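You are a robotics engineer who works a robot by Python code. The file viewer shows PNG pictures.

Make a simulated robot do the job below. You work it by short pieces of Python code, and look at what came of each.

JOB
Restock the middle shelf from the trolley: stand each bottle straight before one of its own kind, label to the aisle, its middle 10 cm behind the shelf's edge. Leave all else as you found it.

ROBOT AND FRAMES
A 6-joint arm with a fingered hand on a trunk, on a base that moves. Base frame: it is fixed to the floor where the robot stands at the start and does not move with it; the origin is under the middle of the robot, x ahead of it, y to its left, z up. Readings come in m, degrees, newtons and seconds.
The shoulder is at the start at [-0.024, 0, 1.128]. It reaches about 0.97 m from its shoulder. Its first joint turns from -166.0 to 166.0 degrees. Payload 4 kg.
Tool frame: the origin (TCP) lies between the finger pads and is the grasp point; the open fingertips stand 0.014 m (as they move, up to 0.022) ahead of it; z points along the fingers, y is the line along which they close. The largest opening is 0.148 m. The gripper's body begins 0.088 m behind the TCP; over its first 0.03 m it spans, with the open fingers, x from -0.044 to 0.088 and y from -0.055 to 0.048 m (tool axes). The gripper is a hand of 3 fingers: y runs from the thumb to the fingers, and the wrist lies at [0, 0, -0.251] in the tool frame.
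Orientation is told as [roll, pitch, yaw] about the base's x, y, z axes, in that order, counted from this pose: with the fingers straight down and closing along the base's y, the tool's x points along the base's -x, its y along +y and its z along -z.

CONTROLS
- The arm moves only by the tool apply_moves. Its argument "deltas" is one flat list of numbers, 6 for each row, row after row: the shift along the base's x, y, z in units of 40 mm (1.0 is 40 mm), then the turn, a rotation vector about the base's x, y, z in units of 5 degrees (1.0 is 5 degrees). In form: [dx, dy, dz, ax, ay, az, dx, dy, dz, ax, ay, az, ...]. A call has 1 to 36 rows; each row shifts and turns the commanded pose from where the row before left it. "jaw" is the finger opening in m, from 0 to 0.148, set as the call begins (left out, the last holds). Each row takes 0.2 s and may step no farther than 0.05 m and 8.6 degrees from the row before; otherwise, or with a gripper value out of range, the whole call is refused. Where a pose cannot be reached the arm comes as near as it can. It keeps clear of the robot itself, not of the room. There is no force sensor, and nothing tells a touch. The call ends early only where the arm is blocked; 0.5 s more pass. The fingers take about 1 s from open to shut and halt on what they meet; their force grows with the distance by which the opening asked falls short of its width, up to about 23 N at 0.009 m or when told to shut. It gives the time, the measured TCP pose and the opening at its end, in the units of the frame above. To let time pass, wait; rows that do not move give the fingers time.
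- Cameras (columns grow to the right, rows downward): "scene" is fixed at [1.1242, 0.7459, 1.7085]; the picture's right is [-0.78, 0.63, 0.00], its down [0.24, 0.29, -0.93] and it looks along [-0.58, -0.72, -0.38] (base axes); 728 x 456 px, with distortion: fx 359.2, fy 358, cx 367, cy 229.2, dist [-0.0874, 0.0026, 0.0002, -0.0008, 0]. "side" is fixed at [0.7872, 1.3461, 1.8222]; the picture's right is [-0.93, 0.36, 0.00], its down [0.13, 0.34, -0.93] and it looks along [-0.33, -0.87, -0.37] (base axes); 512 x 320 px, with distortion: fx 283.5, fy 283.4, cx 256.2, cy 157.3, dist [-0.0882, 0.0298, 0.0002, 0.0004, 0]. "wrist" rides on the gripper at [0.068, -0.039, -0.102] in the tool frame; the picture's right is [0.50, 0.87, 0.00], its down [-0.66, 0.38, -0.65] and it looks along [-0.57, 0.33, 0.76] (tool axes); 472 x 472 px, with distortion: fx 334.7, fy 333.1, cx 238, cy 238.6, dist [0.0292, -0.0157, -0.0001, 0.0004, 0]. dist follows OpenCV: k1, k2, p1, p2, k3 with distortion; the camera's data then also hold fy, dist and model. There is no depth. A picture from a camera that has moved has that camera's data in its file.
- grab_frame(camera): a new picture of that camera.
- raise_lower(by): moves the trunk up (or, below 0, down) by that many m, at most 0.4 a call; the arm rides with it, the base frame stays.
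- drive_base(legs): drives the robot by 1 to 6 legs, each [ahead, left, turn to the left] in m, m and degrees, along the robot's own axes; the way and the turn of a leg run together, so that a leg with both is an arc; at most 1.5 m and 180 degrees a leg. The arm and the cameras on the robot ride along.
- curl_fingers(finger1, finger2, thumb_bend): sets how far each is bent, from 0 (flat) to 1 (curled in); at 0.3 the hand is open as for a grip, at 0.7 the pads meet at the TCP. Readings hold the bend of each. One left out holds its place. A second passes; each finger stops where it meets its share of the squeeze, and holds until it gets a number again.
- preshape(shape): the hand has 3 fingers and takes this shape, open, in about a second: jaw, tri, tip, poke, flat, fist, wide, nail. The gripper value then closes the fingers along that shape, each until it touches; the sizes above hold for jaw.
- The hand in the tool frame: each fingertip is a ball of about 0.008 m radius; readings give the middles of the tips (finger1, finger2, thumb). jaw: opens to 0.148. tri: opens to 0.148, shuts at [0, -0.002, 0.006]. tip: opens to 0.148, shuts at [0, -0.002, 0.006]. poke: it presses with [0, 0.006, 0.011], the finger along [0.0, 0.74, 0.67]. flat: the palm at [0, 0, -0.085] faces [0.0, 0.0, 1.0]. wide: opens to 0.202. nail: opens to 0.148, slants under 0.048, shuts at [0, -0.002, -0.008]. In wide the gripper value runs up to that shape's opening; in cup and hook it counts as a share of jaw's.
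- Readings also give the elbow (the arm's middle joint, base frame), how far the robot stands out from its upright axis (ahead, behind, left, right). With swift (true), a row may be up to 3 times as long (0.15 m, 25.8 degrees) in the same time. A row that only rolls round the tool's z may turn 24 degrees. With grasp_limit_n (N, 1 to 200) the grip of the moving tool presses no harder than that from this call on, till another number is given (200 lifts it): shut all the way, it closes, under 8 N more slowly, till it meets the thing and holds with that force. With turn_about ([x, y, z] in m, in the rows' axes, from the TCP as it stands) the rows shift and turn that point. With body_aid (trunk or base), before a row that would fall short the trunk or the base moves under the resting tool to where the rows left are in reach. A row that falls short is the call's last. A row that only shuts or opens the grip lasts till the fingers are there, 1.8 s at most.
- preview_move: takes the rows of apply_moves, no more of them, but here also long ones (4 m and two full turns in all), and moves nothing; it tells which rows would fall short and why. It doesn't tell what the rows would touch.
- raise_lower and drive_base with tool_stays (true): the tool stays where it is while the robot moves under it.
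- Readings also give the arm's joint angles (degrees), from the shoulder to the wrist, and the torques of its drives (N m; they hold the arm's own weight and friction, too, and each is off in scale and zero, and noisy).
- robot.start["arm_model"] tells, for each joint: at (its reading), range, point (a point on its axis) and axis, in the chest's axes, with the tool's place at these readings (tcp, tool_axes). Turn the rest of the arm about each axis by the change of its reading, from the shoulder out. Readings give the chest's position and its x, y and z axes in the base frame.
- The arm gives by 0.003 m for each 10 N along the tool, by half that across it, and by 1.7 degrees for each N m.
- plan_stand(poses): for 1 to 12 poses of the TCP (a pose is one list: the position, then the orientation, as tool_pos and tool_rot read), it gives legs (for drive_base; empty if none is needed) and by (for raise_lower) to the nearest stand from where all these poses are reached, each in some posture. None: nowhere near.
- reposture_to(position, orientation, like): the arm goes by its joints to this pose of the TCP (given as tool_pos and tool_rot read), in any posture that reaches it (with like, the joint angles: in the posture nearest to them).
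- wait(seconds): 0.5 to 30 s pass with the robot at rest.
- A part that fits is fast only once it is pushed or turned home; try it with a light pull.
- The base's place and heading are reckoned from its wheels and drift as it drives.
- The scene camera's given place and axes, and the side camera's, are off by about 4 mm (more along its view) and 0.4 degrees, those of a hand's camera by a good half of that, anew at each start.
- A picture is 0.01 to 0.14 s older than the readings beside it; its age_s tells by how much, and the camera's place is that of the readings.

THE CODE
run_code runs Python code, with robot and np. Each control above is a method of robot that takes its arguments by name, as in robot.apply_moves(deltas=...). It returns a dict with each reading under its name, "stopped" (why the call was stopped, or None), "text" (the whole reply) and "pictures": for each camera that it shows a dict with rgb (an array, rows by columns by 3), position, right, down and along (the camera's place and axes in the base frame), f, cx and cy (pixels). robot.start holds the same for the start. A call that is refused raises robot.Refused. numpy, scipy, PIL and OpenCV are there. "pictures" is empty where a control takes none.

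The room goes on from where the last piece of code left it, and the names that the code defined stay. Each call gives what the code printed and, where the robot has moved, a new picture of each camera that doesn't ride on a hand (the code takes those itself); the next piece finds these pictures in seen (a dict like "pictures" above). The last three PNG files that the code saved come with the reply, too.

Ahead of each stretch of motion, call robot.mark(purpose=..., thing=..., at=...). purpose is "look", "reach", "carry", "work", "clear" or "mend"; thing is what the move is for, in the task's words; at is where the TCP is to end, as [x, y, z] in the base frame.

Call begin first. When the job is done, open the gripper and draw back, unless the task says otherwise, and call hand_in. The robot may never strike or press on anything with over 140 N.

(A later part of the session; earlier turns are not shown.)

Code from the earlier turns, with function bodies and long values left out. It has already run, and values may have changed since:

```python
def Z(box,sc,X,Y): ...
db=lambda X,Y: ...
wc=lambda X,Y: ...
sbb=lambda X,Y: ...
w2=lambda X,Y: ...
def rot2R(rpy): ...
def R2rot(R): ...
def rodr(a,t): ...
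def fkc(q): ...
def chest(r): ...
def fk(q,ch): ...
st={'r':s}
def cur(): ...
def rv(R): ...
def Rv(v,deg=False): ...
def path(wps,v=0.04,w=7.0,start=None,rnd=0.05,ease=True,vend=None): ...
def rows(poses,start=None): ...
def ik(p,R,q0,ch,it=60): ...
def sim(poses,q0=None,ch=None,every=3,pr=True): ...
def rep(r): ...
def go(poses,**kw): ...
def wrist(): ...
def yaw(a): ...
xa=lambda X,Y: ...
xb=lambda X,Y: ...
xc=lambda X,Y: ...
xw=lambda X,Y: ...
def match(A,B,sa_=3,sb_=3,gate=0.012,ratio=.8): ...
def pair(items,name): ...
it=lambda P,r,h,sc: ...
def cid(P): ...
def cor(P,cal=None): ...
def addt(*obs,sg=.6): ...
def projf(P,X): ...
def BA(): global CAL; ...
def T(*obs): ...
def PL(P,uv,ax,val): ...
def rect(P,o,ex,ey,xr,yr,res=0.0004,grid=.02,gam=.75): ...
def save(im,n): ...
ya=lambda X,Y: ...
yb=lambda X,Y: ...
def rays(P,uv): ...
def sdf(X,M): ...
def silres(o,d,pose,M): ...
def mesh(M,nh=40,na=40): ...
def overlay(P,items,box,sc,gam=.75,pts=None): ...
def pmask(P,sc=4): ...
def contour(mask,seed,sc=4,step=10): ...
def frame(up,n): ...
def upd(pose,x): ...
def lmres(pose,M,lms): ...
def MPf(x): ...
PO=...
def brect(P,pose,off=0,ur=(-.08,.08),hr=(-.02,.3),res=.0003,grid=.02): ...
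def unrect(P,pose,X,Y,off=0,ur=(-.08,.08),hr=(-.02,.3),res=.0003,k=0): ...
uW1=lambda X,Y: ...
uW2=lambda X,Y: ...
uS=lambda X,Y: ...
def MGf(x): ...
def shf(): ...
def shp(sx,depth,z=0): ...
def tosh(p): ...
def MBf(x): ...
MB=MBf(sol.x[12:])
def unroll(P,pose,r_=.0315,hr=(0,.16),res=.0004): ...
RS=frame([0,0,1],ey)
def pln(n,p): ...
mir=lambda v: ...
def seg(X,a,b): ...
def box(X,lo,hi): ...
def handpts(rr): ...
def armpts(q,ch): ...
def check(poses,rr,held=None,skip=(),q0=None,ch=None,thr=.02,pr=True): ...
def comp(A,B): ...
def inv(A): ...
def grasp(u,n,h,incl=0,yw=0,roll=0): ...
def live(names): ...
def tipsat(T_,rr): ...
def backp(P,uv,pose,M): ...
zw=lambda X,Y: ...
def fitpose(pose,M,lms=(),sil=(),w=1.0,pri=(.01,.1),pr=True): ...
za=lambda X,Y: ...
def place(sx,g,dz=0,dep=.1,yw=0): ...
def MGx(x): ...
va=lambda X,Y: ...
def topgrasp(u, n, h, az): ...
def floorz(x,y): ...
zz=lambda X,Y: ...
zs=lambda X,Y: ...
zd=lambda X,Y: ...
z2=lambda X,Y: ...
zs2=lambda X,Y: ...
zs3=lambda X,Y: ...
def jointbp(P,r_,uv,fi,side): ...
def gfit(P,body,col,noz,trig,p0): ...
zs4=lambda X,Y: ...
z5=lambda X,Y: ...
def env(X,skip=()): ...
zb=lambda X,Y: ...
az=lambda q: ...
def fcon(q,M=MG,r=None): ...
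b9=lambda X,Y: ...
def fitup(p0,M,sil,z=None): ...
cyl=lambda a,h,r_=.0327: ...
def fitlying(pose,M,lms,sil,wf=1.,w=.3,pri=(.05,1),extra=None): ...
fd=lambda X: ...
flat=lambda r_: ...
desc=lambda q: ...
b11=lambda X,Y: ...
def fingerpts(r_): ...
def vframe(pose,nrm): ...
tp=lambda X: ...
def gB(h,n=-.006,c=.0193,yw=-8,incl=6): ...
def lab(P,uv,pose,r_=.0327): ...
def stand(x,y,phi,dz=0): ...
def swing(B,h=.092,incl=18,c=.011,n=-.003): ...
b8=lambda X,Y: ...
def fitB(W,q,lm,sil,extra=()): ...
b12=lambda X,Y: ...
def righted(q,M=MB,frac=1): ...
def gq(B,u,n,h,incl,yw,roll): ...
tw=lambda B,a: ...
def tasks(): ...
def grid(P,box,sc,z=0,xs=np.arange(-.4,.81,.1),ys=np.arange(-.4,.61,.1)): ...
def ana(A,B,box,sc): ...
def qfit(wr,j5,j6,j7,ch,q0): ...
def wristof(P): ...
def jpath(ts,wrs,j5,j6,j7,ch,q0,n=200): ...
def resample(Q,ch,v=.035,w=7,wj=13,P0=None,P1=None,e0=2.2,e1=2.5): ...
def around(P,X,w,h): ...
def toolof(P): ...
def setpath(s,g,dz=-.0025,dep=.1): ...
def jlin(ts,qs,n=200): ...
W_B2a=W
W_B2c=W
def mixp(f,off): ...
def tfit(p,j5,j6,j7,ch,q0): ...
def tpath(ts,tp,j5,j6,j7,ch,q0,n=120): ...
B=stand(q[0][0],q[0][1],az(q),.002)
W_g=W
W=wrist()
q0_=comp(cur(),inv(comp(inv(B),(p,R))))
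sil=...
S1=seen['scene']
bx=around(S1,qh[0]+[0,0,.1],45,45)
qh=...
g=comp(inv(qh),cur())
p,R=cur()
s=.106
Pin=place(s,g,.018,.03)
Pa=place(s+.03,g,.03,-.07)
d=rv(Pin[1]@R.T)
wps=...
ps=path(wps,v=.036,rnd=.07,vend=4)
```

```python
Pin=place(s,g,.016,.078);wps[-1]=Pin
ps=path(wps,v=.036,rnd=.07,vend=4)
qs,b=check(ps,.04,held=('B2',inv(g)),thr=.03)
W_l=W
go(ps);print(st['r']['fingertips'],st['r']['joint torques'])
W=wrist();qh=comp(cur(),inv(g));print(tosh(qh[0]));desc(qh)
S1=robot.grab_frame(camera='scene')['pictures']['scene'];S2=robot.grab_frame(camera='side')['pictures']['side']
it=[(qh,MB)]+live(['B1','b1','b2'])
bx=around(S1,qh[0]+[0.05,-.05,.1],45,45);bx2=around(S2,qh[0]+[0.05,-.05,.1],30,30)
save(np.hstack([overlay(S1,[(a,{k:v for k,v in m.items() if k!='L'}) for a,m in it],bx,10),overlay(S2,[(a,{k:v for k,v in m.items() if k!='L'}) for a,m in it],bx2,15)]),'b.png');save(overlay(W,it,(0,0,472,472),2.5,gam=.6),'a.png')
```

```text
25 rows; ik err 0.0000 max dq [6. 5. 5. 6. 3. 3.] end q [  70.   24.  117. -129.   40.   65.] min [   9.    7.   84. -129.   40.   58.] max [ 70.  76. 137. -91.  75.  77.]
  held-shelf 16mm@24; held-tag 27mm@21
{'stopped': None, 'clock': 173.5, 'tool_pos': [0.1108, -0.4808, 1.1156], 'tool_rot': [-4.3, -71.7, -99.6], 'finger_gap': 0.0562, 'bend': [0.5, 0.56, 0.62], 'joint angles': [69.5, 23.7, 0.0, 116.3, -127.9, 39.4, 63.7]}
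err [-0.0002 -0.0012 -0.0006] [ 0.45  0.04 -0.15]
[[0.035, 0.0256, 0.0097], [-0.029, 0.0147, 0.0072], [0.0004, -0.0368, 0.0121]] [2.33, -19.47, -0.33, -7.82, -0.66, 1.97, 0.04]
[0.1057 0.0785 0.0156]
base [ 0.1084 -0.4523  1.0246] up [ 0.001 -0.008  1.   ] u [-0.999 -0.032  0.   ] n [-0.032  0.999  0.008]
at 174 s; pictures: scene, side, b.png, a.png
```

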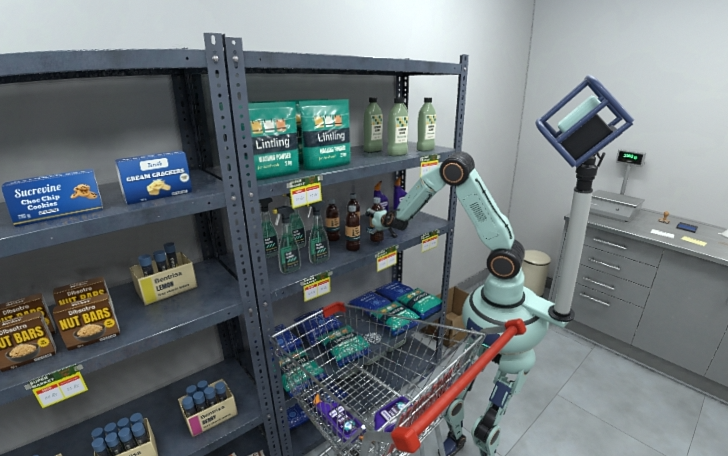

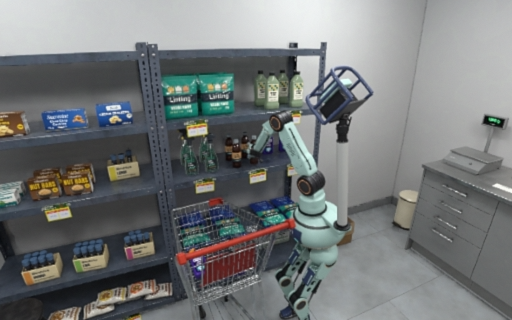

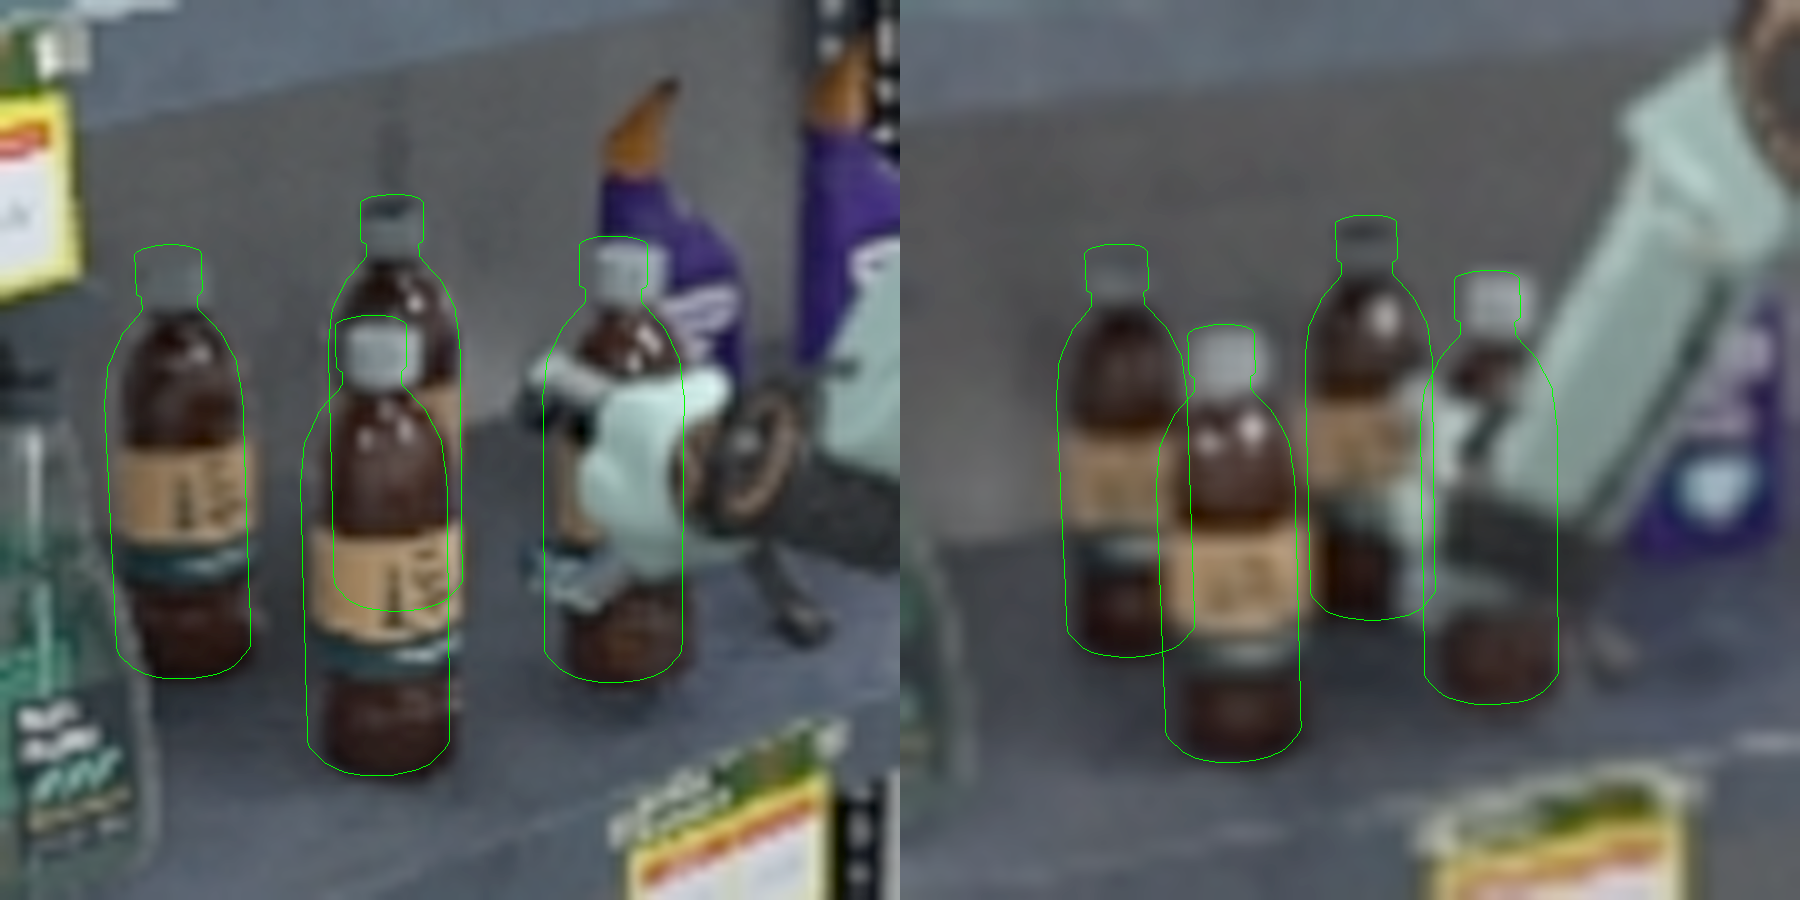

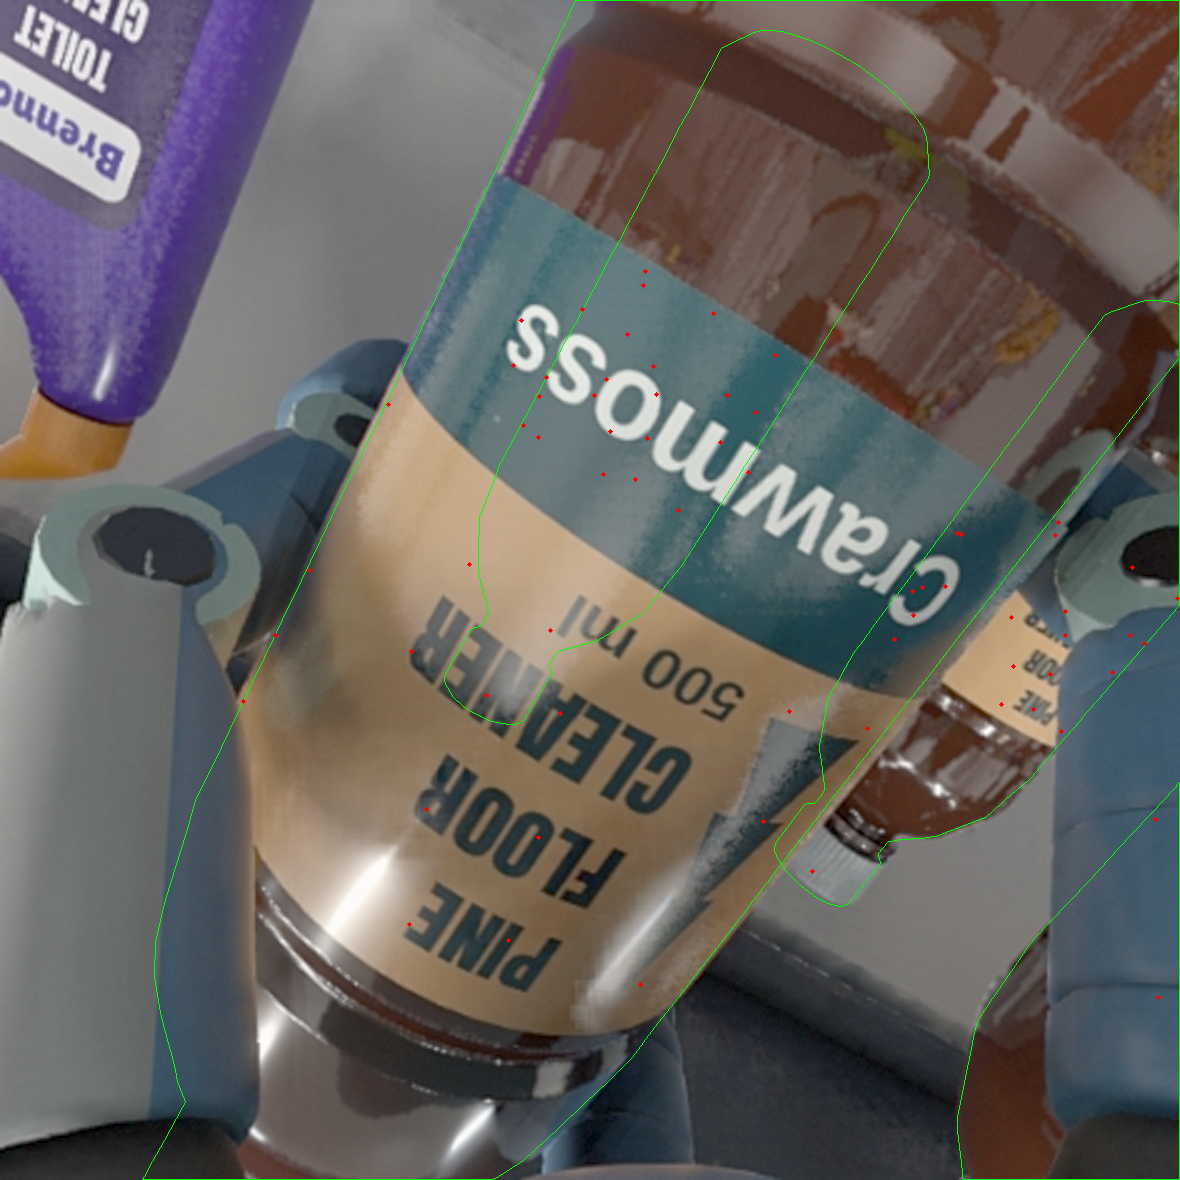

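```python
e_=np.array([-.0002,-.0012,-.0006])
ps=path([place(.1065,g,.007,.099),place(.1065,g,-.004,.101)],v=.02,rnd=.008,vend=6)
qs,b=check(ps,.04,held=('B2',inv(g)),thr=.02)
go(ps);print(st['r']['fingertips'],st['r']['joint torques'])
W=wrist();qh=comp(cur(),inv(g));print(tosh(qh[0]));desc(qh)
save(overlay(W,[(qh,MB)],(0,0,472,472),2.5,gam=.6),'a.png')
```

```text
5 rows; ik err 0.0000 max dq [0. 1. 2. 1. 0. 1.] end q [  70.   28.  113. -130.   40.   66.] min [  70.   25.  113. -130.   39.   64.] max [  70.   28.  115. -128.   40.   66.]
  held-shelf -4mm@4
{'stopped': None, 'clock': 174.9, 'tool_pos': [0.1124, -0.5037, 1.0995], 'tool_rot': [-4.4, -72.0, -99.5], 'finger_gap': 0.0559, 'bend': [0.5, 0.56, 0.62], 'joint angles': [70.0, 28.1, 0.0, 112.5, -129.3, 39.8, 64.8]}
err [ 0.0001 -0.0011  0.0033] [ 0.16  0.12 -0.14]
[[0.0339, 0.025, 0.0098], [-0.029, 0.0147, 0.0072], [0.0004, -0.0368, 0.0121]] [1.78, -15.95, -0.43, -4.59, -0.01, 0.33, 0.07]
[ 0.1064  0.1019 -0.0006]
base [ 0.1099 -0.4756  1.0084] up [ 0.002 -0.003  1.   ] u [-0.999 -0.032  0.002] n [-0.032  0.999  0.003]
at 175 s; pictures: scene, side, a.png
```

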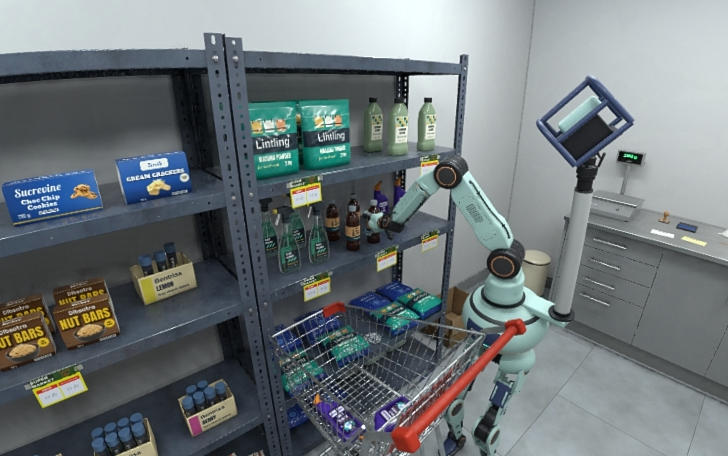

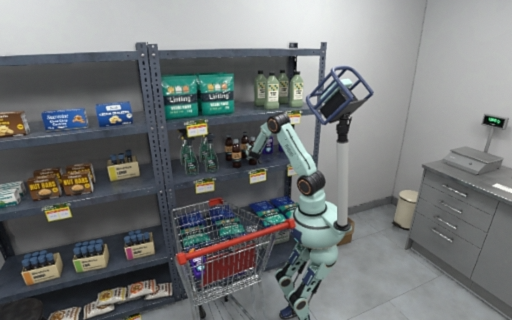

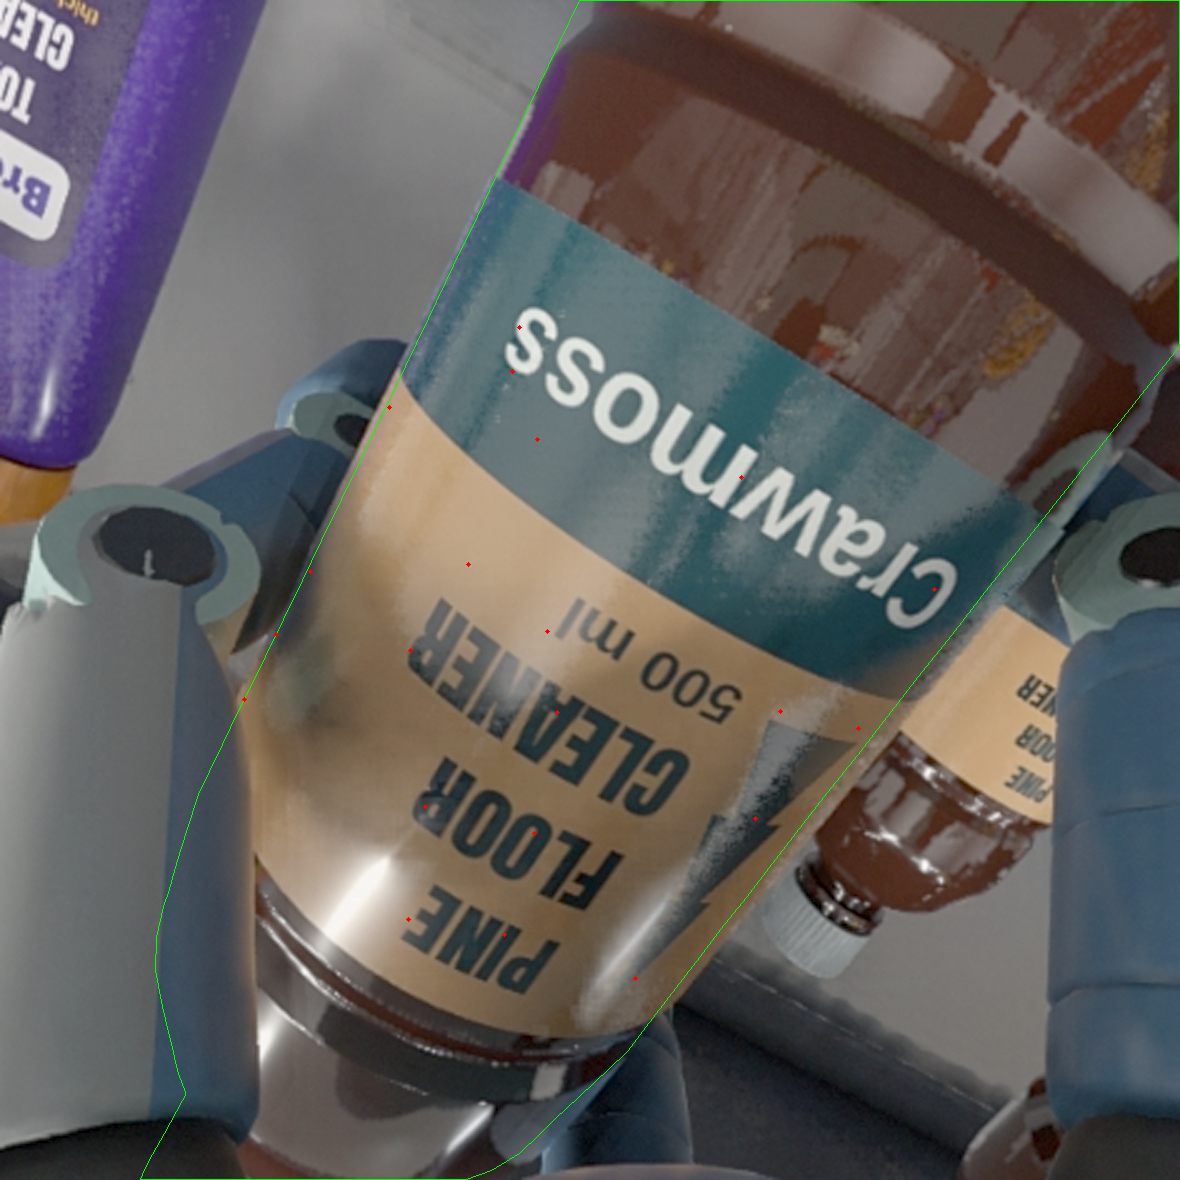

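```python
p,R=cur();PO['B2']=(shp(.1064,.1019),RS)
Pr=(p-R[:,2]*.11+[.008,0,.003],R)
ps=path([Pr],v=.035)
qs,b=check(ps,.082,thr=.03)
robot.mark(purpose='clear',thing='brown floor cleaner bottle',at=Pr[0].round(3).tolist())
go([(p,R)]*3+ps,jaw=.148)
W=wrist();W_r2=W
it=live(['B2','B1','b1','b2','p1','p2'])
save(overlay(W,it,(0,0,472,472),2.5,gam=.6),'a.png')
```

```text
5 rows; ik err 0.0001 max dq [3. 4. 4. 3. 1. 1.] end q [  61.   14.  126. -118.   45.   59.] min [  61.   14.  114. -128.   40.   59.] max [  69.   26.  126. -118.   45.   64.]
  f0-B2 8mm@0; f1-B2 16mm@0; f0-shelf 16mm@0; f2-B2 23mm@0; f0-B1 28mm@1
{'stopped': None, 'clock': 176.9, 'tool_pos': [0.1473, -0.3998, 1.1326], 'tool_rot': [-3.1, -72.4, -100.7], 'finger_gap': 0.148, 'bend': [0.3, 0.3, 0.3], 'joint angles': [60.5, 14.6, 0.0, 126.6, -119.1, 45.2, 61.2]}
err [ 0.0014  0.0024 -0.0038] [-0.46 -0.32  0.04]
at 177 s; pictures: scene, side, a.png
```

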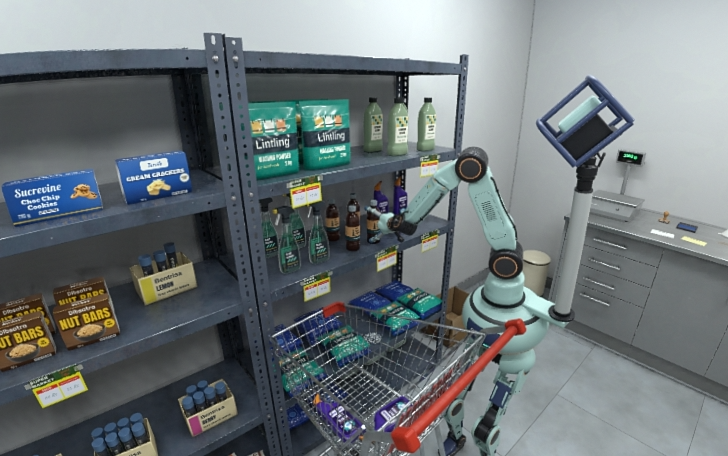

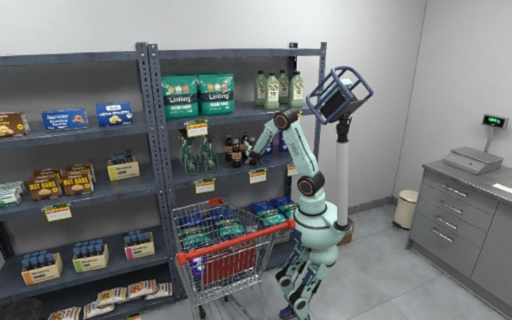

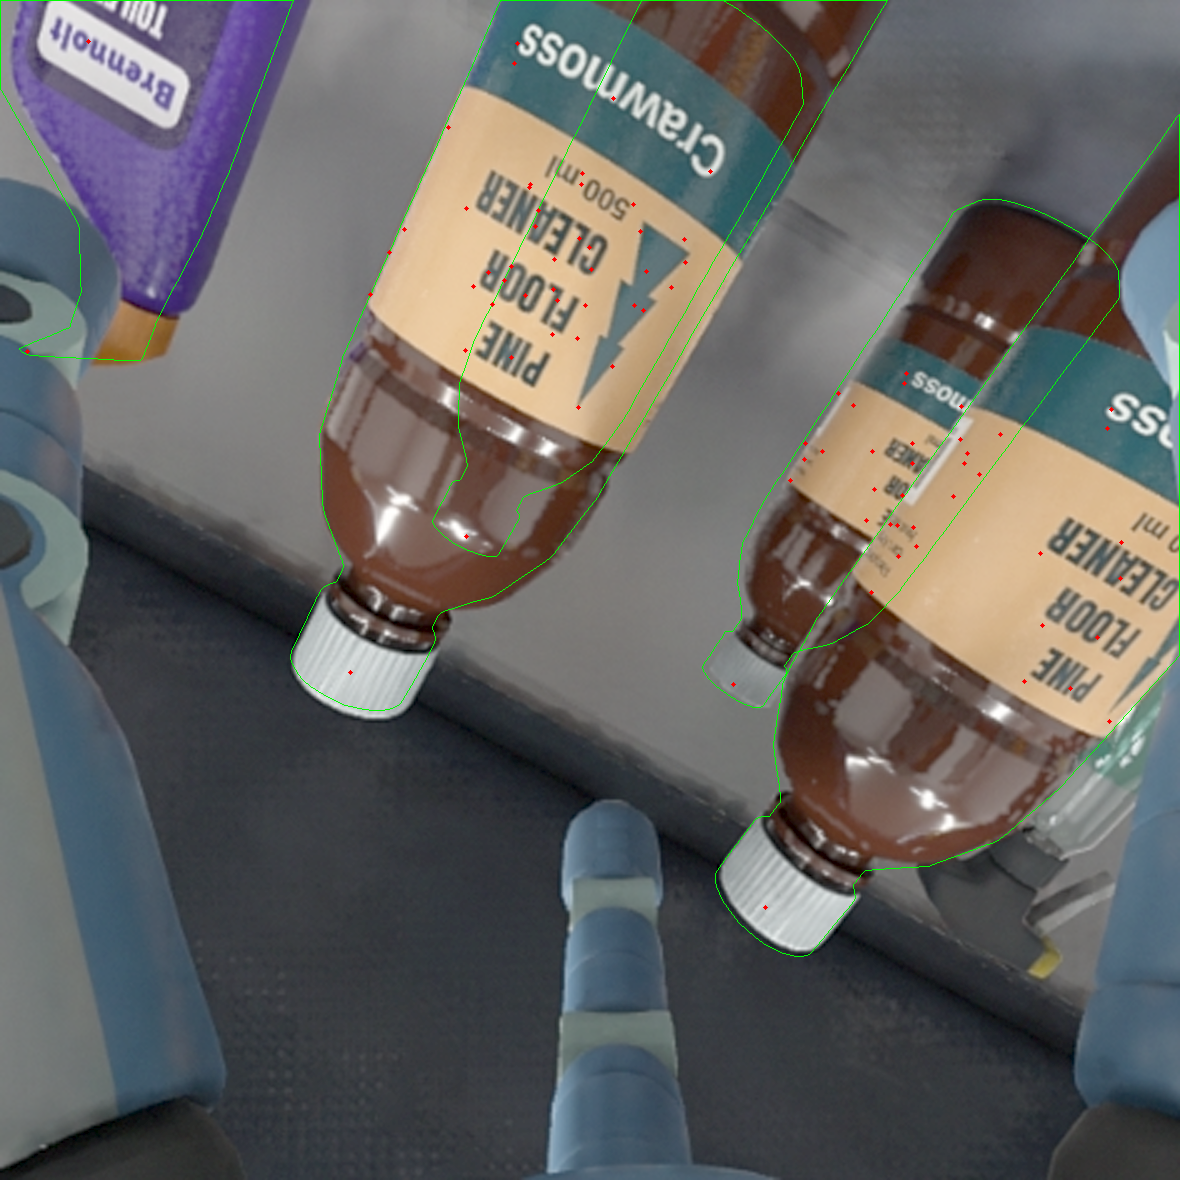

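```python
ch=chest(st['r']);q0=np.array(st['r']['joint angles'],float);p,R=cur()
GP=lambda B,yw=0,n=-.002:gq(B,-.018,n,.097,3,yw,0)
Tg=GP(PO['P1']);pre=(Tg[0]-Tg[1][:,2]*.11,Tg[1]);print(Tg[0],R2rot(Tg[1]) if 'R2rot' in globals() else '')
qp,e=ik(*pre,np.array([10,45,0,112,0,22,-75.]),ch);print(qp.round(0),e)
qg,b=check(path([Tg],start=pre),.082,q0=qp,thr=.03)
Q=tpath([0,.12,.55,1],[p,p+[.03,.05,0],[.42,-.13,.98],pre[0]],[q0[4],q0[4]+10,-45,qp[4]],[q0[5],q0[5]-1,30,qp[5]],[q0[6],q0[6]-10,-15,qp[6]],ch,q0)
ps,qo=resample(Q,ch,v=.042,w=7.8,wj=15,P0=(p,R),P1=pre)
qs,b=check(ps,.082,thr=.05);_=sim(ps,every=2)
print(robot.preview_move(deltas=rows(ps))['text'])
```

```text
[0.4795 0.0904 0.589 ] [ 0.5751  2.3933 -0.8009]
[   8.   55.    0.   99.    4.   21. -101.] 1.278727017470092e-06
5 rows; ik err 0.0000 max dq [0. 4. 3. 0. 2. 0.] end q [   8.   71.   89.    5.   16. -102.] min [   8.   57.   89.    4.   16. -102.] max [   8.   71.   98.    5.   20. -101.]
  f2-floor 2mm@4; f0-P1 6mm@4; f1-P1 8mm@4; f2-P1 11mm@4; f1-floor 12mm@4; f0-floor 20mm@4
21 rows; ik err 0.0000 max dq [ 5.  5.  3.  7.  2. 10.] end q [   8.   55.   99.    4.   21. -101.] min [   8.    6.   99. -116.   21. -101.] max [ 58.  55. 131.   4.  45.  58.]
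  f1-B1 40mm@0; f0-shelf 44mm@0; f2-near 48mm@13
0 [ 0.156 -0.383  1.133] [  58.   13.  128. -116.   45.   58.] dq 3 err 0.0000 elb [0.11 0.06 1.47] wr [ 0.21 -0.15  1.21]
2 [ 0.202 -0.323  1.128] [  49.    7.  131. -102.   43.   45.] dq 7 err 0.0000 elb [0.11 0.1  1.48] wr [ 0.25 -0.1   1.23]
4 [ 0.262 -0.274  1.103] [ 41.   6. 129. -88.  40.  31.] dq 7 err 0.0000 elb [0.11 0.11 1.48] wr [ 0.29 -0.07  1.24]
6 [ 0.321 -0.23   1.07 ] [ 34.   8. 126. -74.  37.  18.] dq 7 err 0.0000 elb [0.13 0.11 1.48] wr [ 0.33 -0.04  1.24]
8 [ 0.375 -0.185  1.031] [ 29.  12. 121. -61.  34.   4.] dq 7 err 0.0000 elb [0.15 0.1  1.47] wr [ 0.37 -0.03  1.23]
10 [ 0.418 -0.135  0.984] [ 24.  18. 117. -46.  30. -13.] dq 9 err 0.0000 elb [0.18 0.1  1.45] wr [ 0.4  -0.01  1.2 ]
12 [ 0.442 -0.08   0.93 ] [ 21.  24. 115. -33.  28. -32.] dq 10 err 0.0000 elb [0.22 0.09 1.43] wr [0.43 0.   1.17]
14 [ 0.461 -0.029  0.87 ] [ 17.  31. 112. -21.  25. -52.] dq 10 err 0.0000 elb [0.26 0.09 1.4 ] wr [0.45 0.02 1.11]
16 [0.475 0.018 0.806] [ 14.  40. 108. -10.  23. -71.] dq 10 err 0.0000 elb [0.3  0.1  1.35] wr [0.47 0.05 1.06]
18 [0.483 0.063 0.74 ] [ 10.  49. 102.  -1.  22. -90.] dq 9 err 0.0000 elb [0.33 0.1  1.3 ] wr [0.49 0.07 0.99]
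20 [0.484 0.089 0.699] [   8.   55.   99.    4.   21. -101.] dq 4 err 0.0000 elb [0.35 0.11 1.26] wr [0.49 0.09 0.95]
every row is in reach
fingertips at the last pose, as now bent (base frame): [[0.413, 0.13, 0.698], [0.554, 0.129, 0.691], [0.482, 0.007, 0.693]]
at 177 s; pictures: scene, side
```

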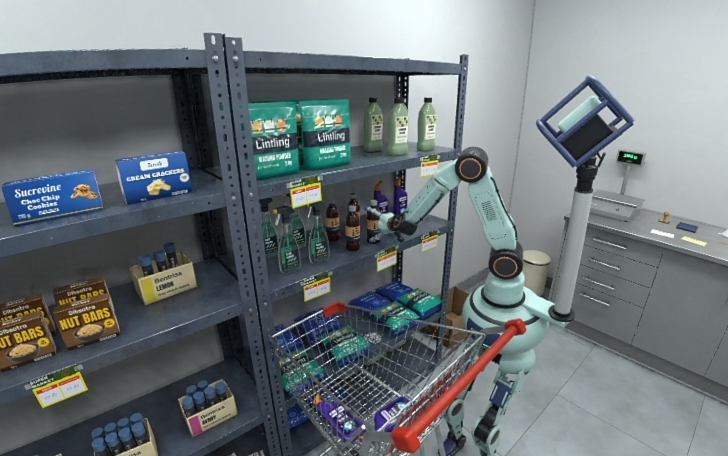

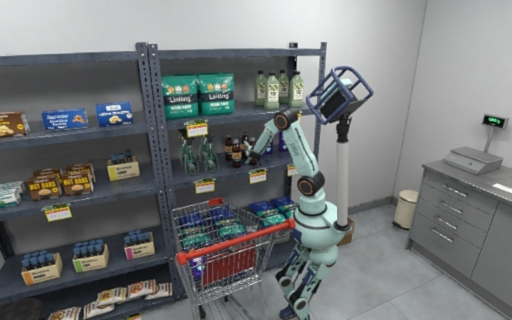

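```python
Bf=(PO['P1'][0],Rv([-4,0,0],True)@PO['P1'][1])
Tg=GP(Bf);pre=(Tg[0]-Tg[1][:,2]*.115,Tg[1]);qp,e=ik(*pre,qp,ch)
Q=tpath([0,.12,.55,1],[p,p+[.03,.05,0],[.42,-.13,.98],pre[0]],[q0[4],q0[4]+10,-50,qp[4]],[q0[5],q0[5]-1,30,qp[5]],[q0[6],q0[6]-10,-10,qp[6]],ch,q0)
ps,qo=resample(Q,ch,v=.042,w=7.8,wj=15,P0=(p,R),P1=pre)
qs,b=check(ps,.082,thr=.05);assert min(v[0] for v in b.values())>.02
robot.mark(purpose='reach',thing='purple toilet cleaner bottle',at=Tg[0].round(3).tolist())
go(ps)
W=wrist();W_P1a=W
save(overlay(W,live(['P1','P2']),(0,0,472,472),2.5),'a.png')
S1=robot.grab_frame(camera='scene')['pictures']['scene'];bx=around(S1,np.array([.55,.02,.6]),60,40);print(bx)
save(overlay(S1,live(['P1','P2']),bx,10),'b.png')
```

```text
21 rows; ik err 0.0000 max dq [5. 5. 3. 7. 2. 9.] end q [  5.  55. 100.  -8.  20. -87.] min [   5.    6.  100. -116.   20.  -87.] max [ 58.  55. 131.  -8.  45.  58.]
  f1-B1 40mm@0; f0-shelf 44mm@0
{'stopped': None, 'clock': 181.6, 'tool_pos': [0.4831, 0.0974, 0.7038], 'tool_rot': [-3.3, 2.4, -0.8], 'finger_gap': 0.148, 'bend': [0.3, 0.3, 0.3], 'joint angles': [5.6, 54.5, 0.0, 100.0, -7.8, 20.4, -87.3]}
err [-0.0012  0.0003  0.0013] [0.13 0.07 0.16]
(304, 375, 424, 455)
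at 182 s; pictures: scene, side, a.png, b.png
```

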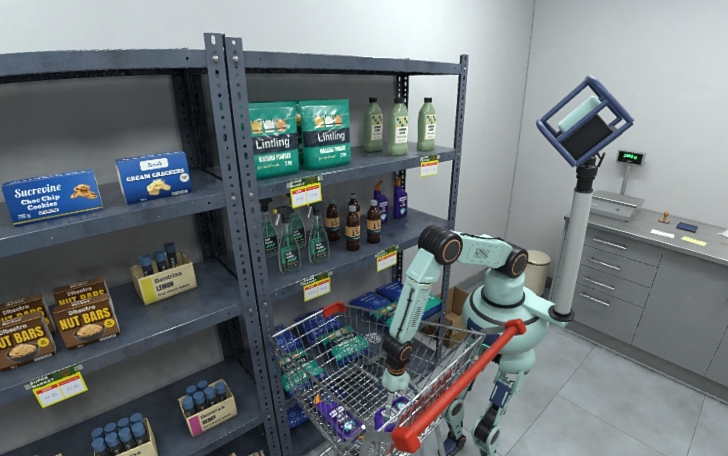

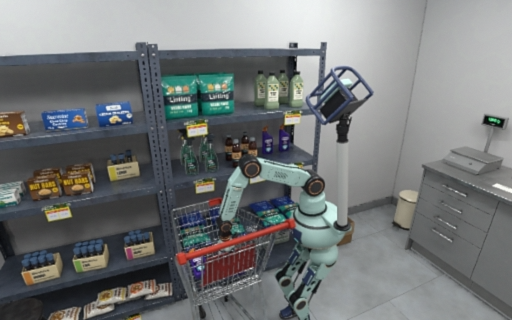

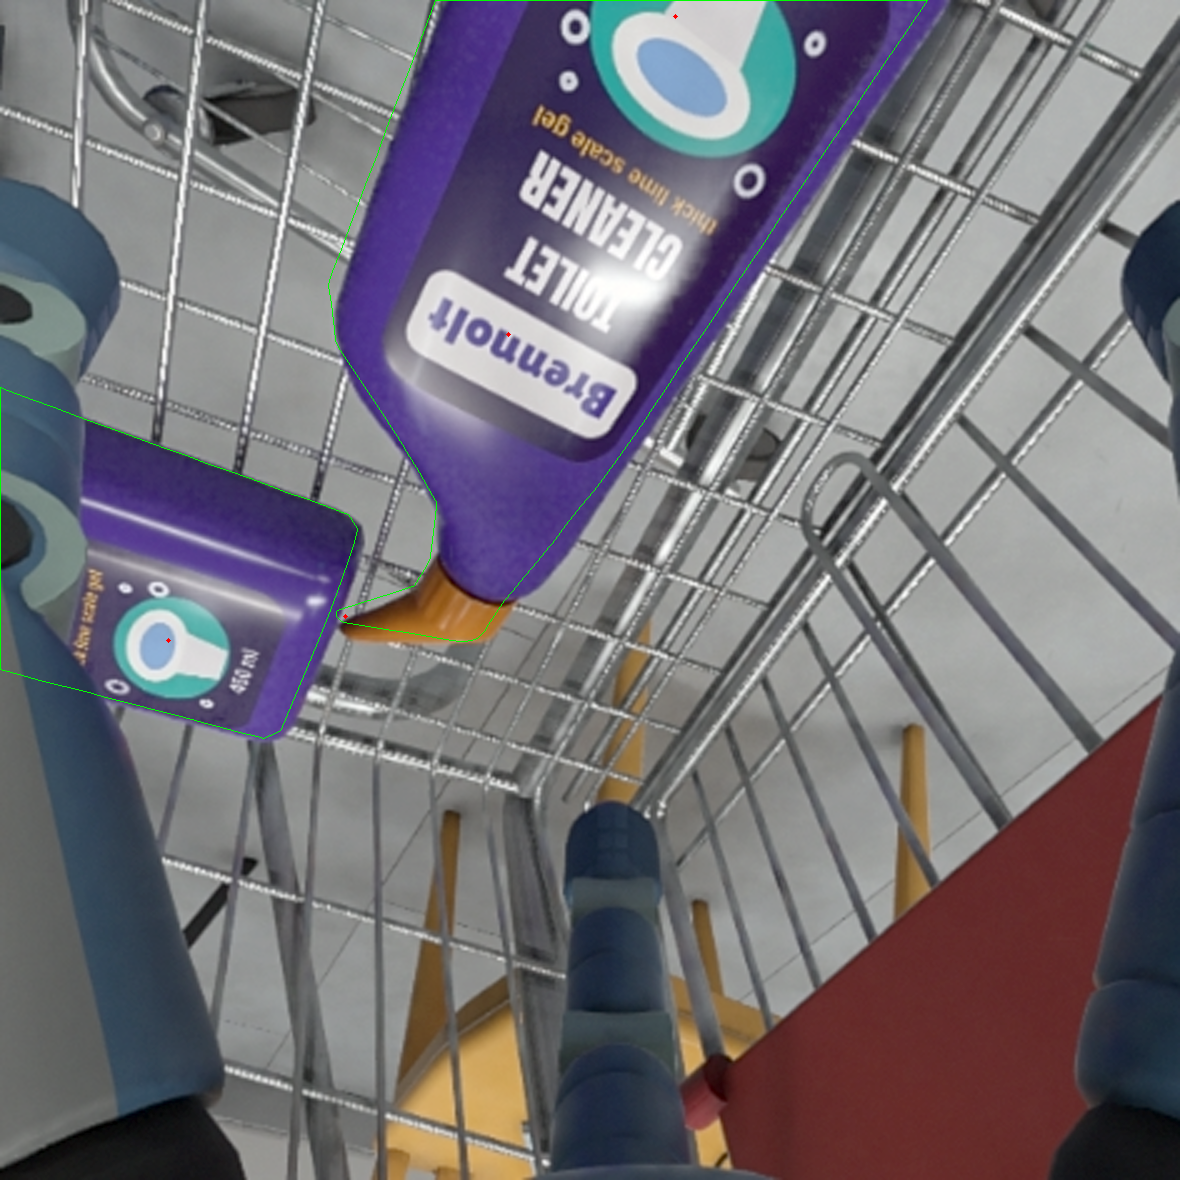

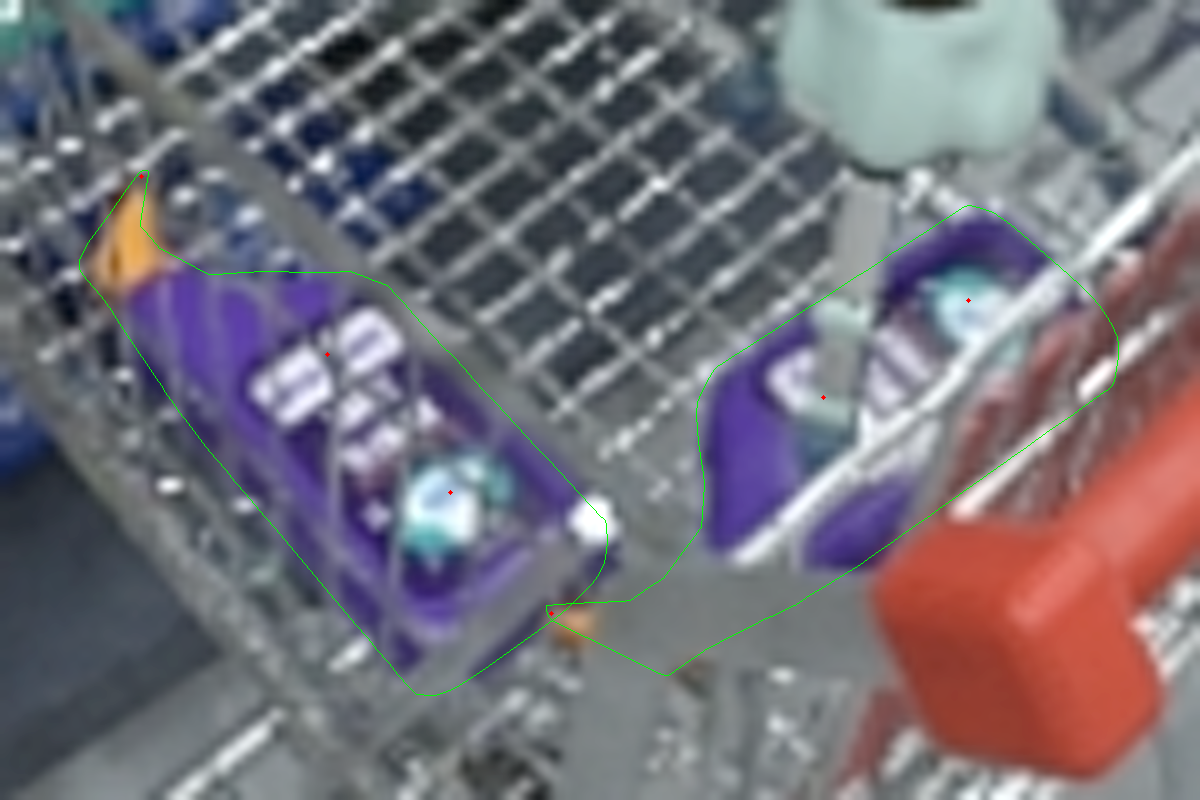

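```python
save(overlay(W_B2c,[],(0,0,236,200),5,gam=.7),'a.png');save(overlay(W_B2a,[],(0,0,236,200),5,gam=.7),'b.png');save(overlay(W_P1a,[],(110,0,410,280),4,gam=.7),'c.png')
```

```text
at 182 s; pictures: a.png, b.png, c.png
```

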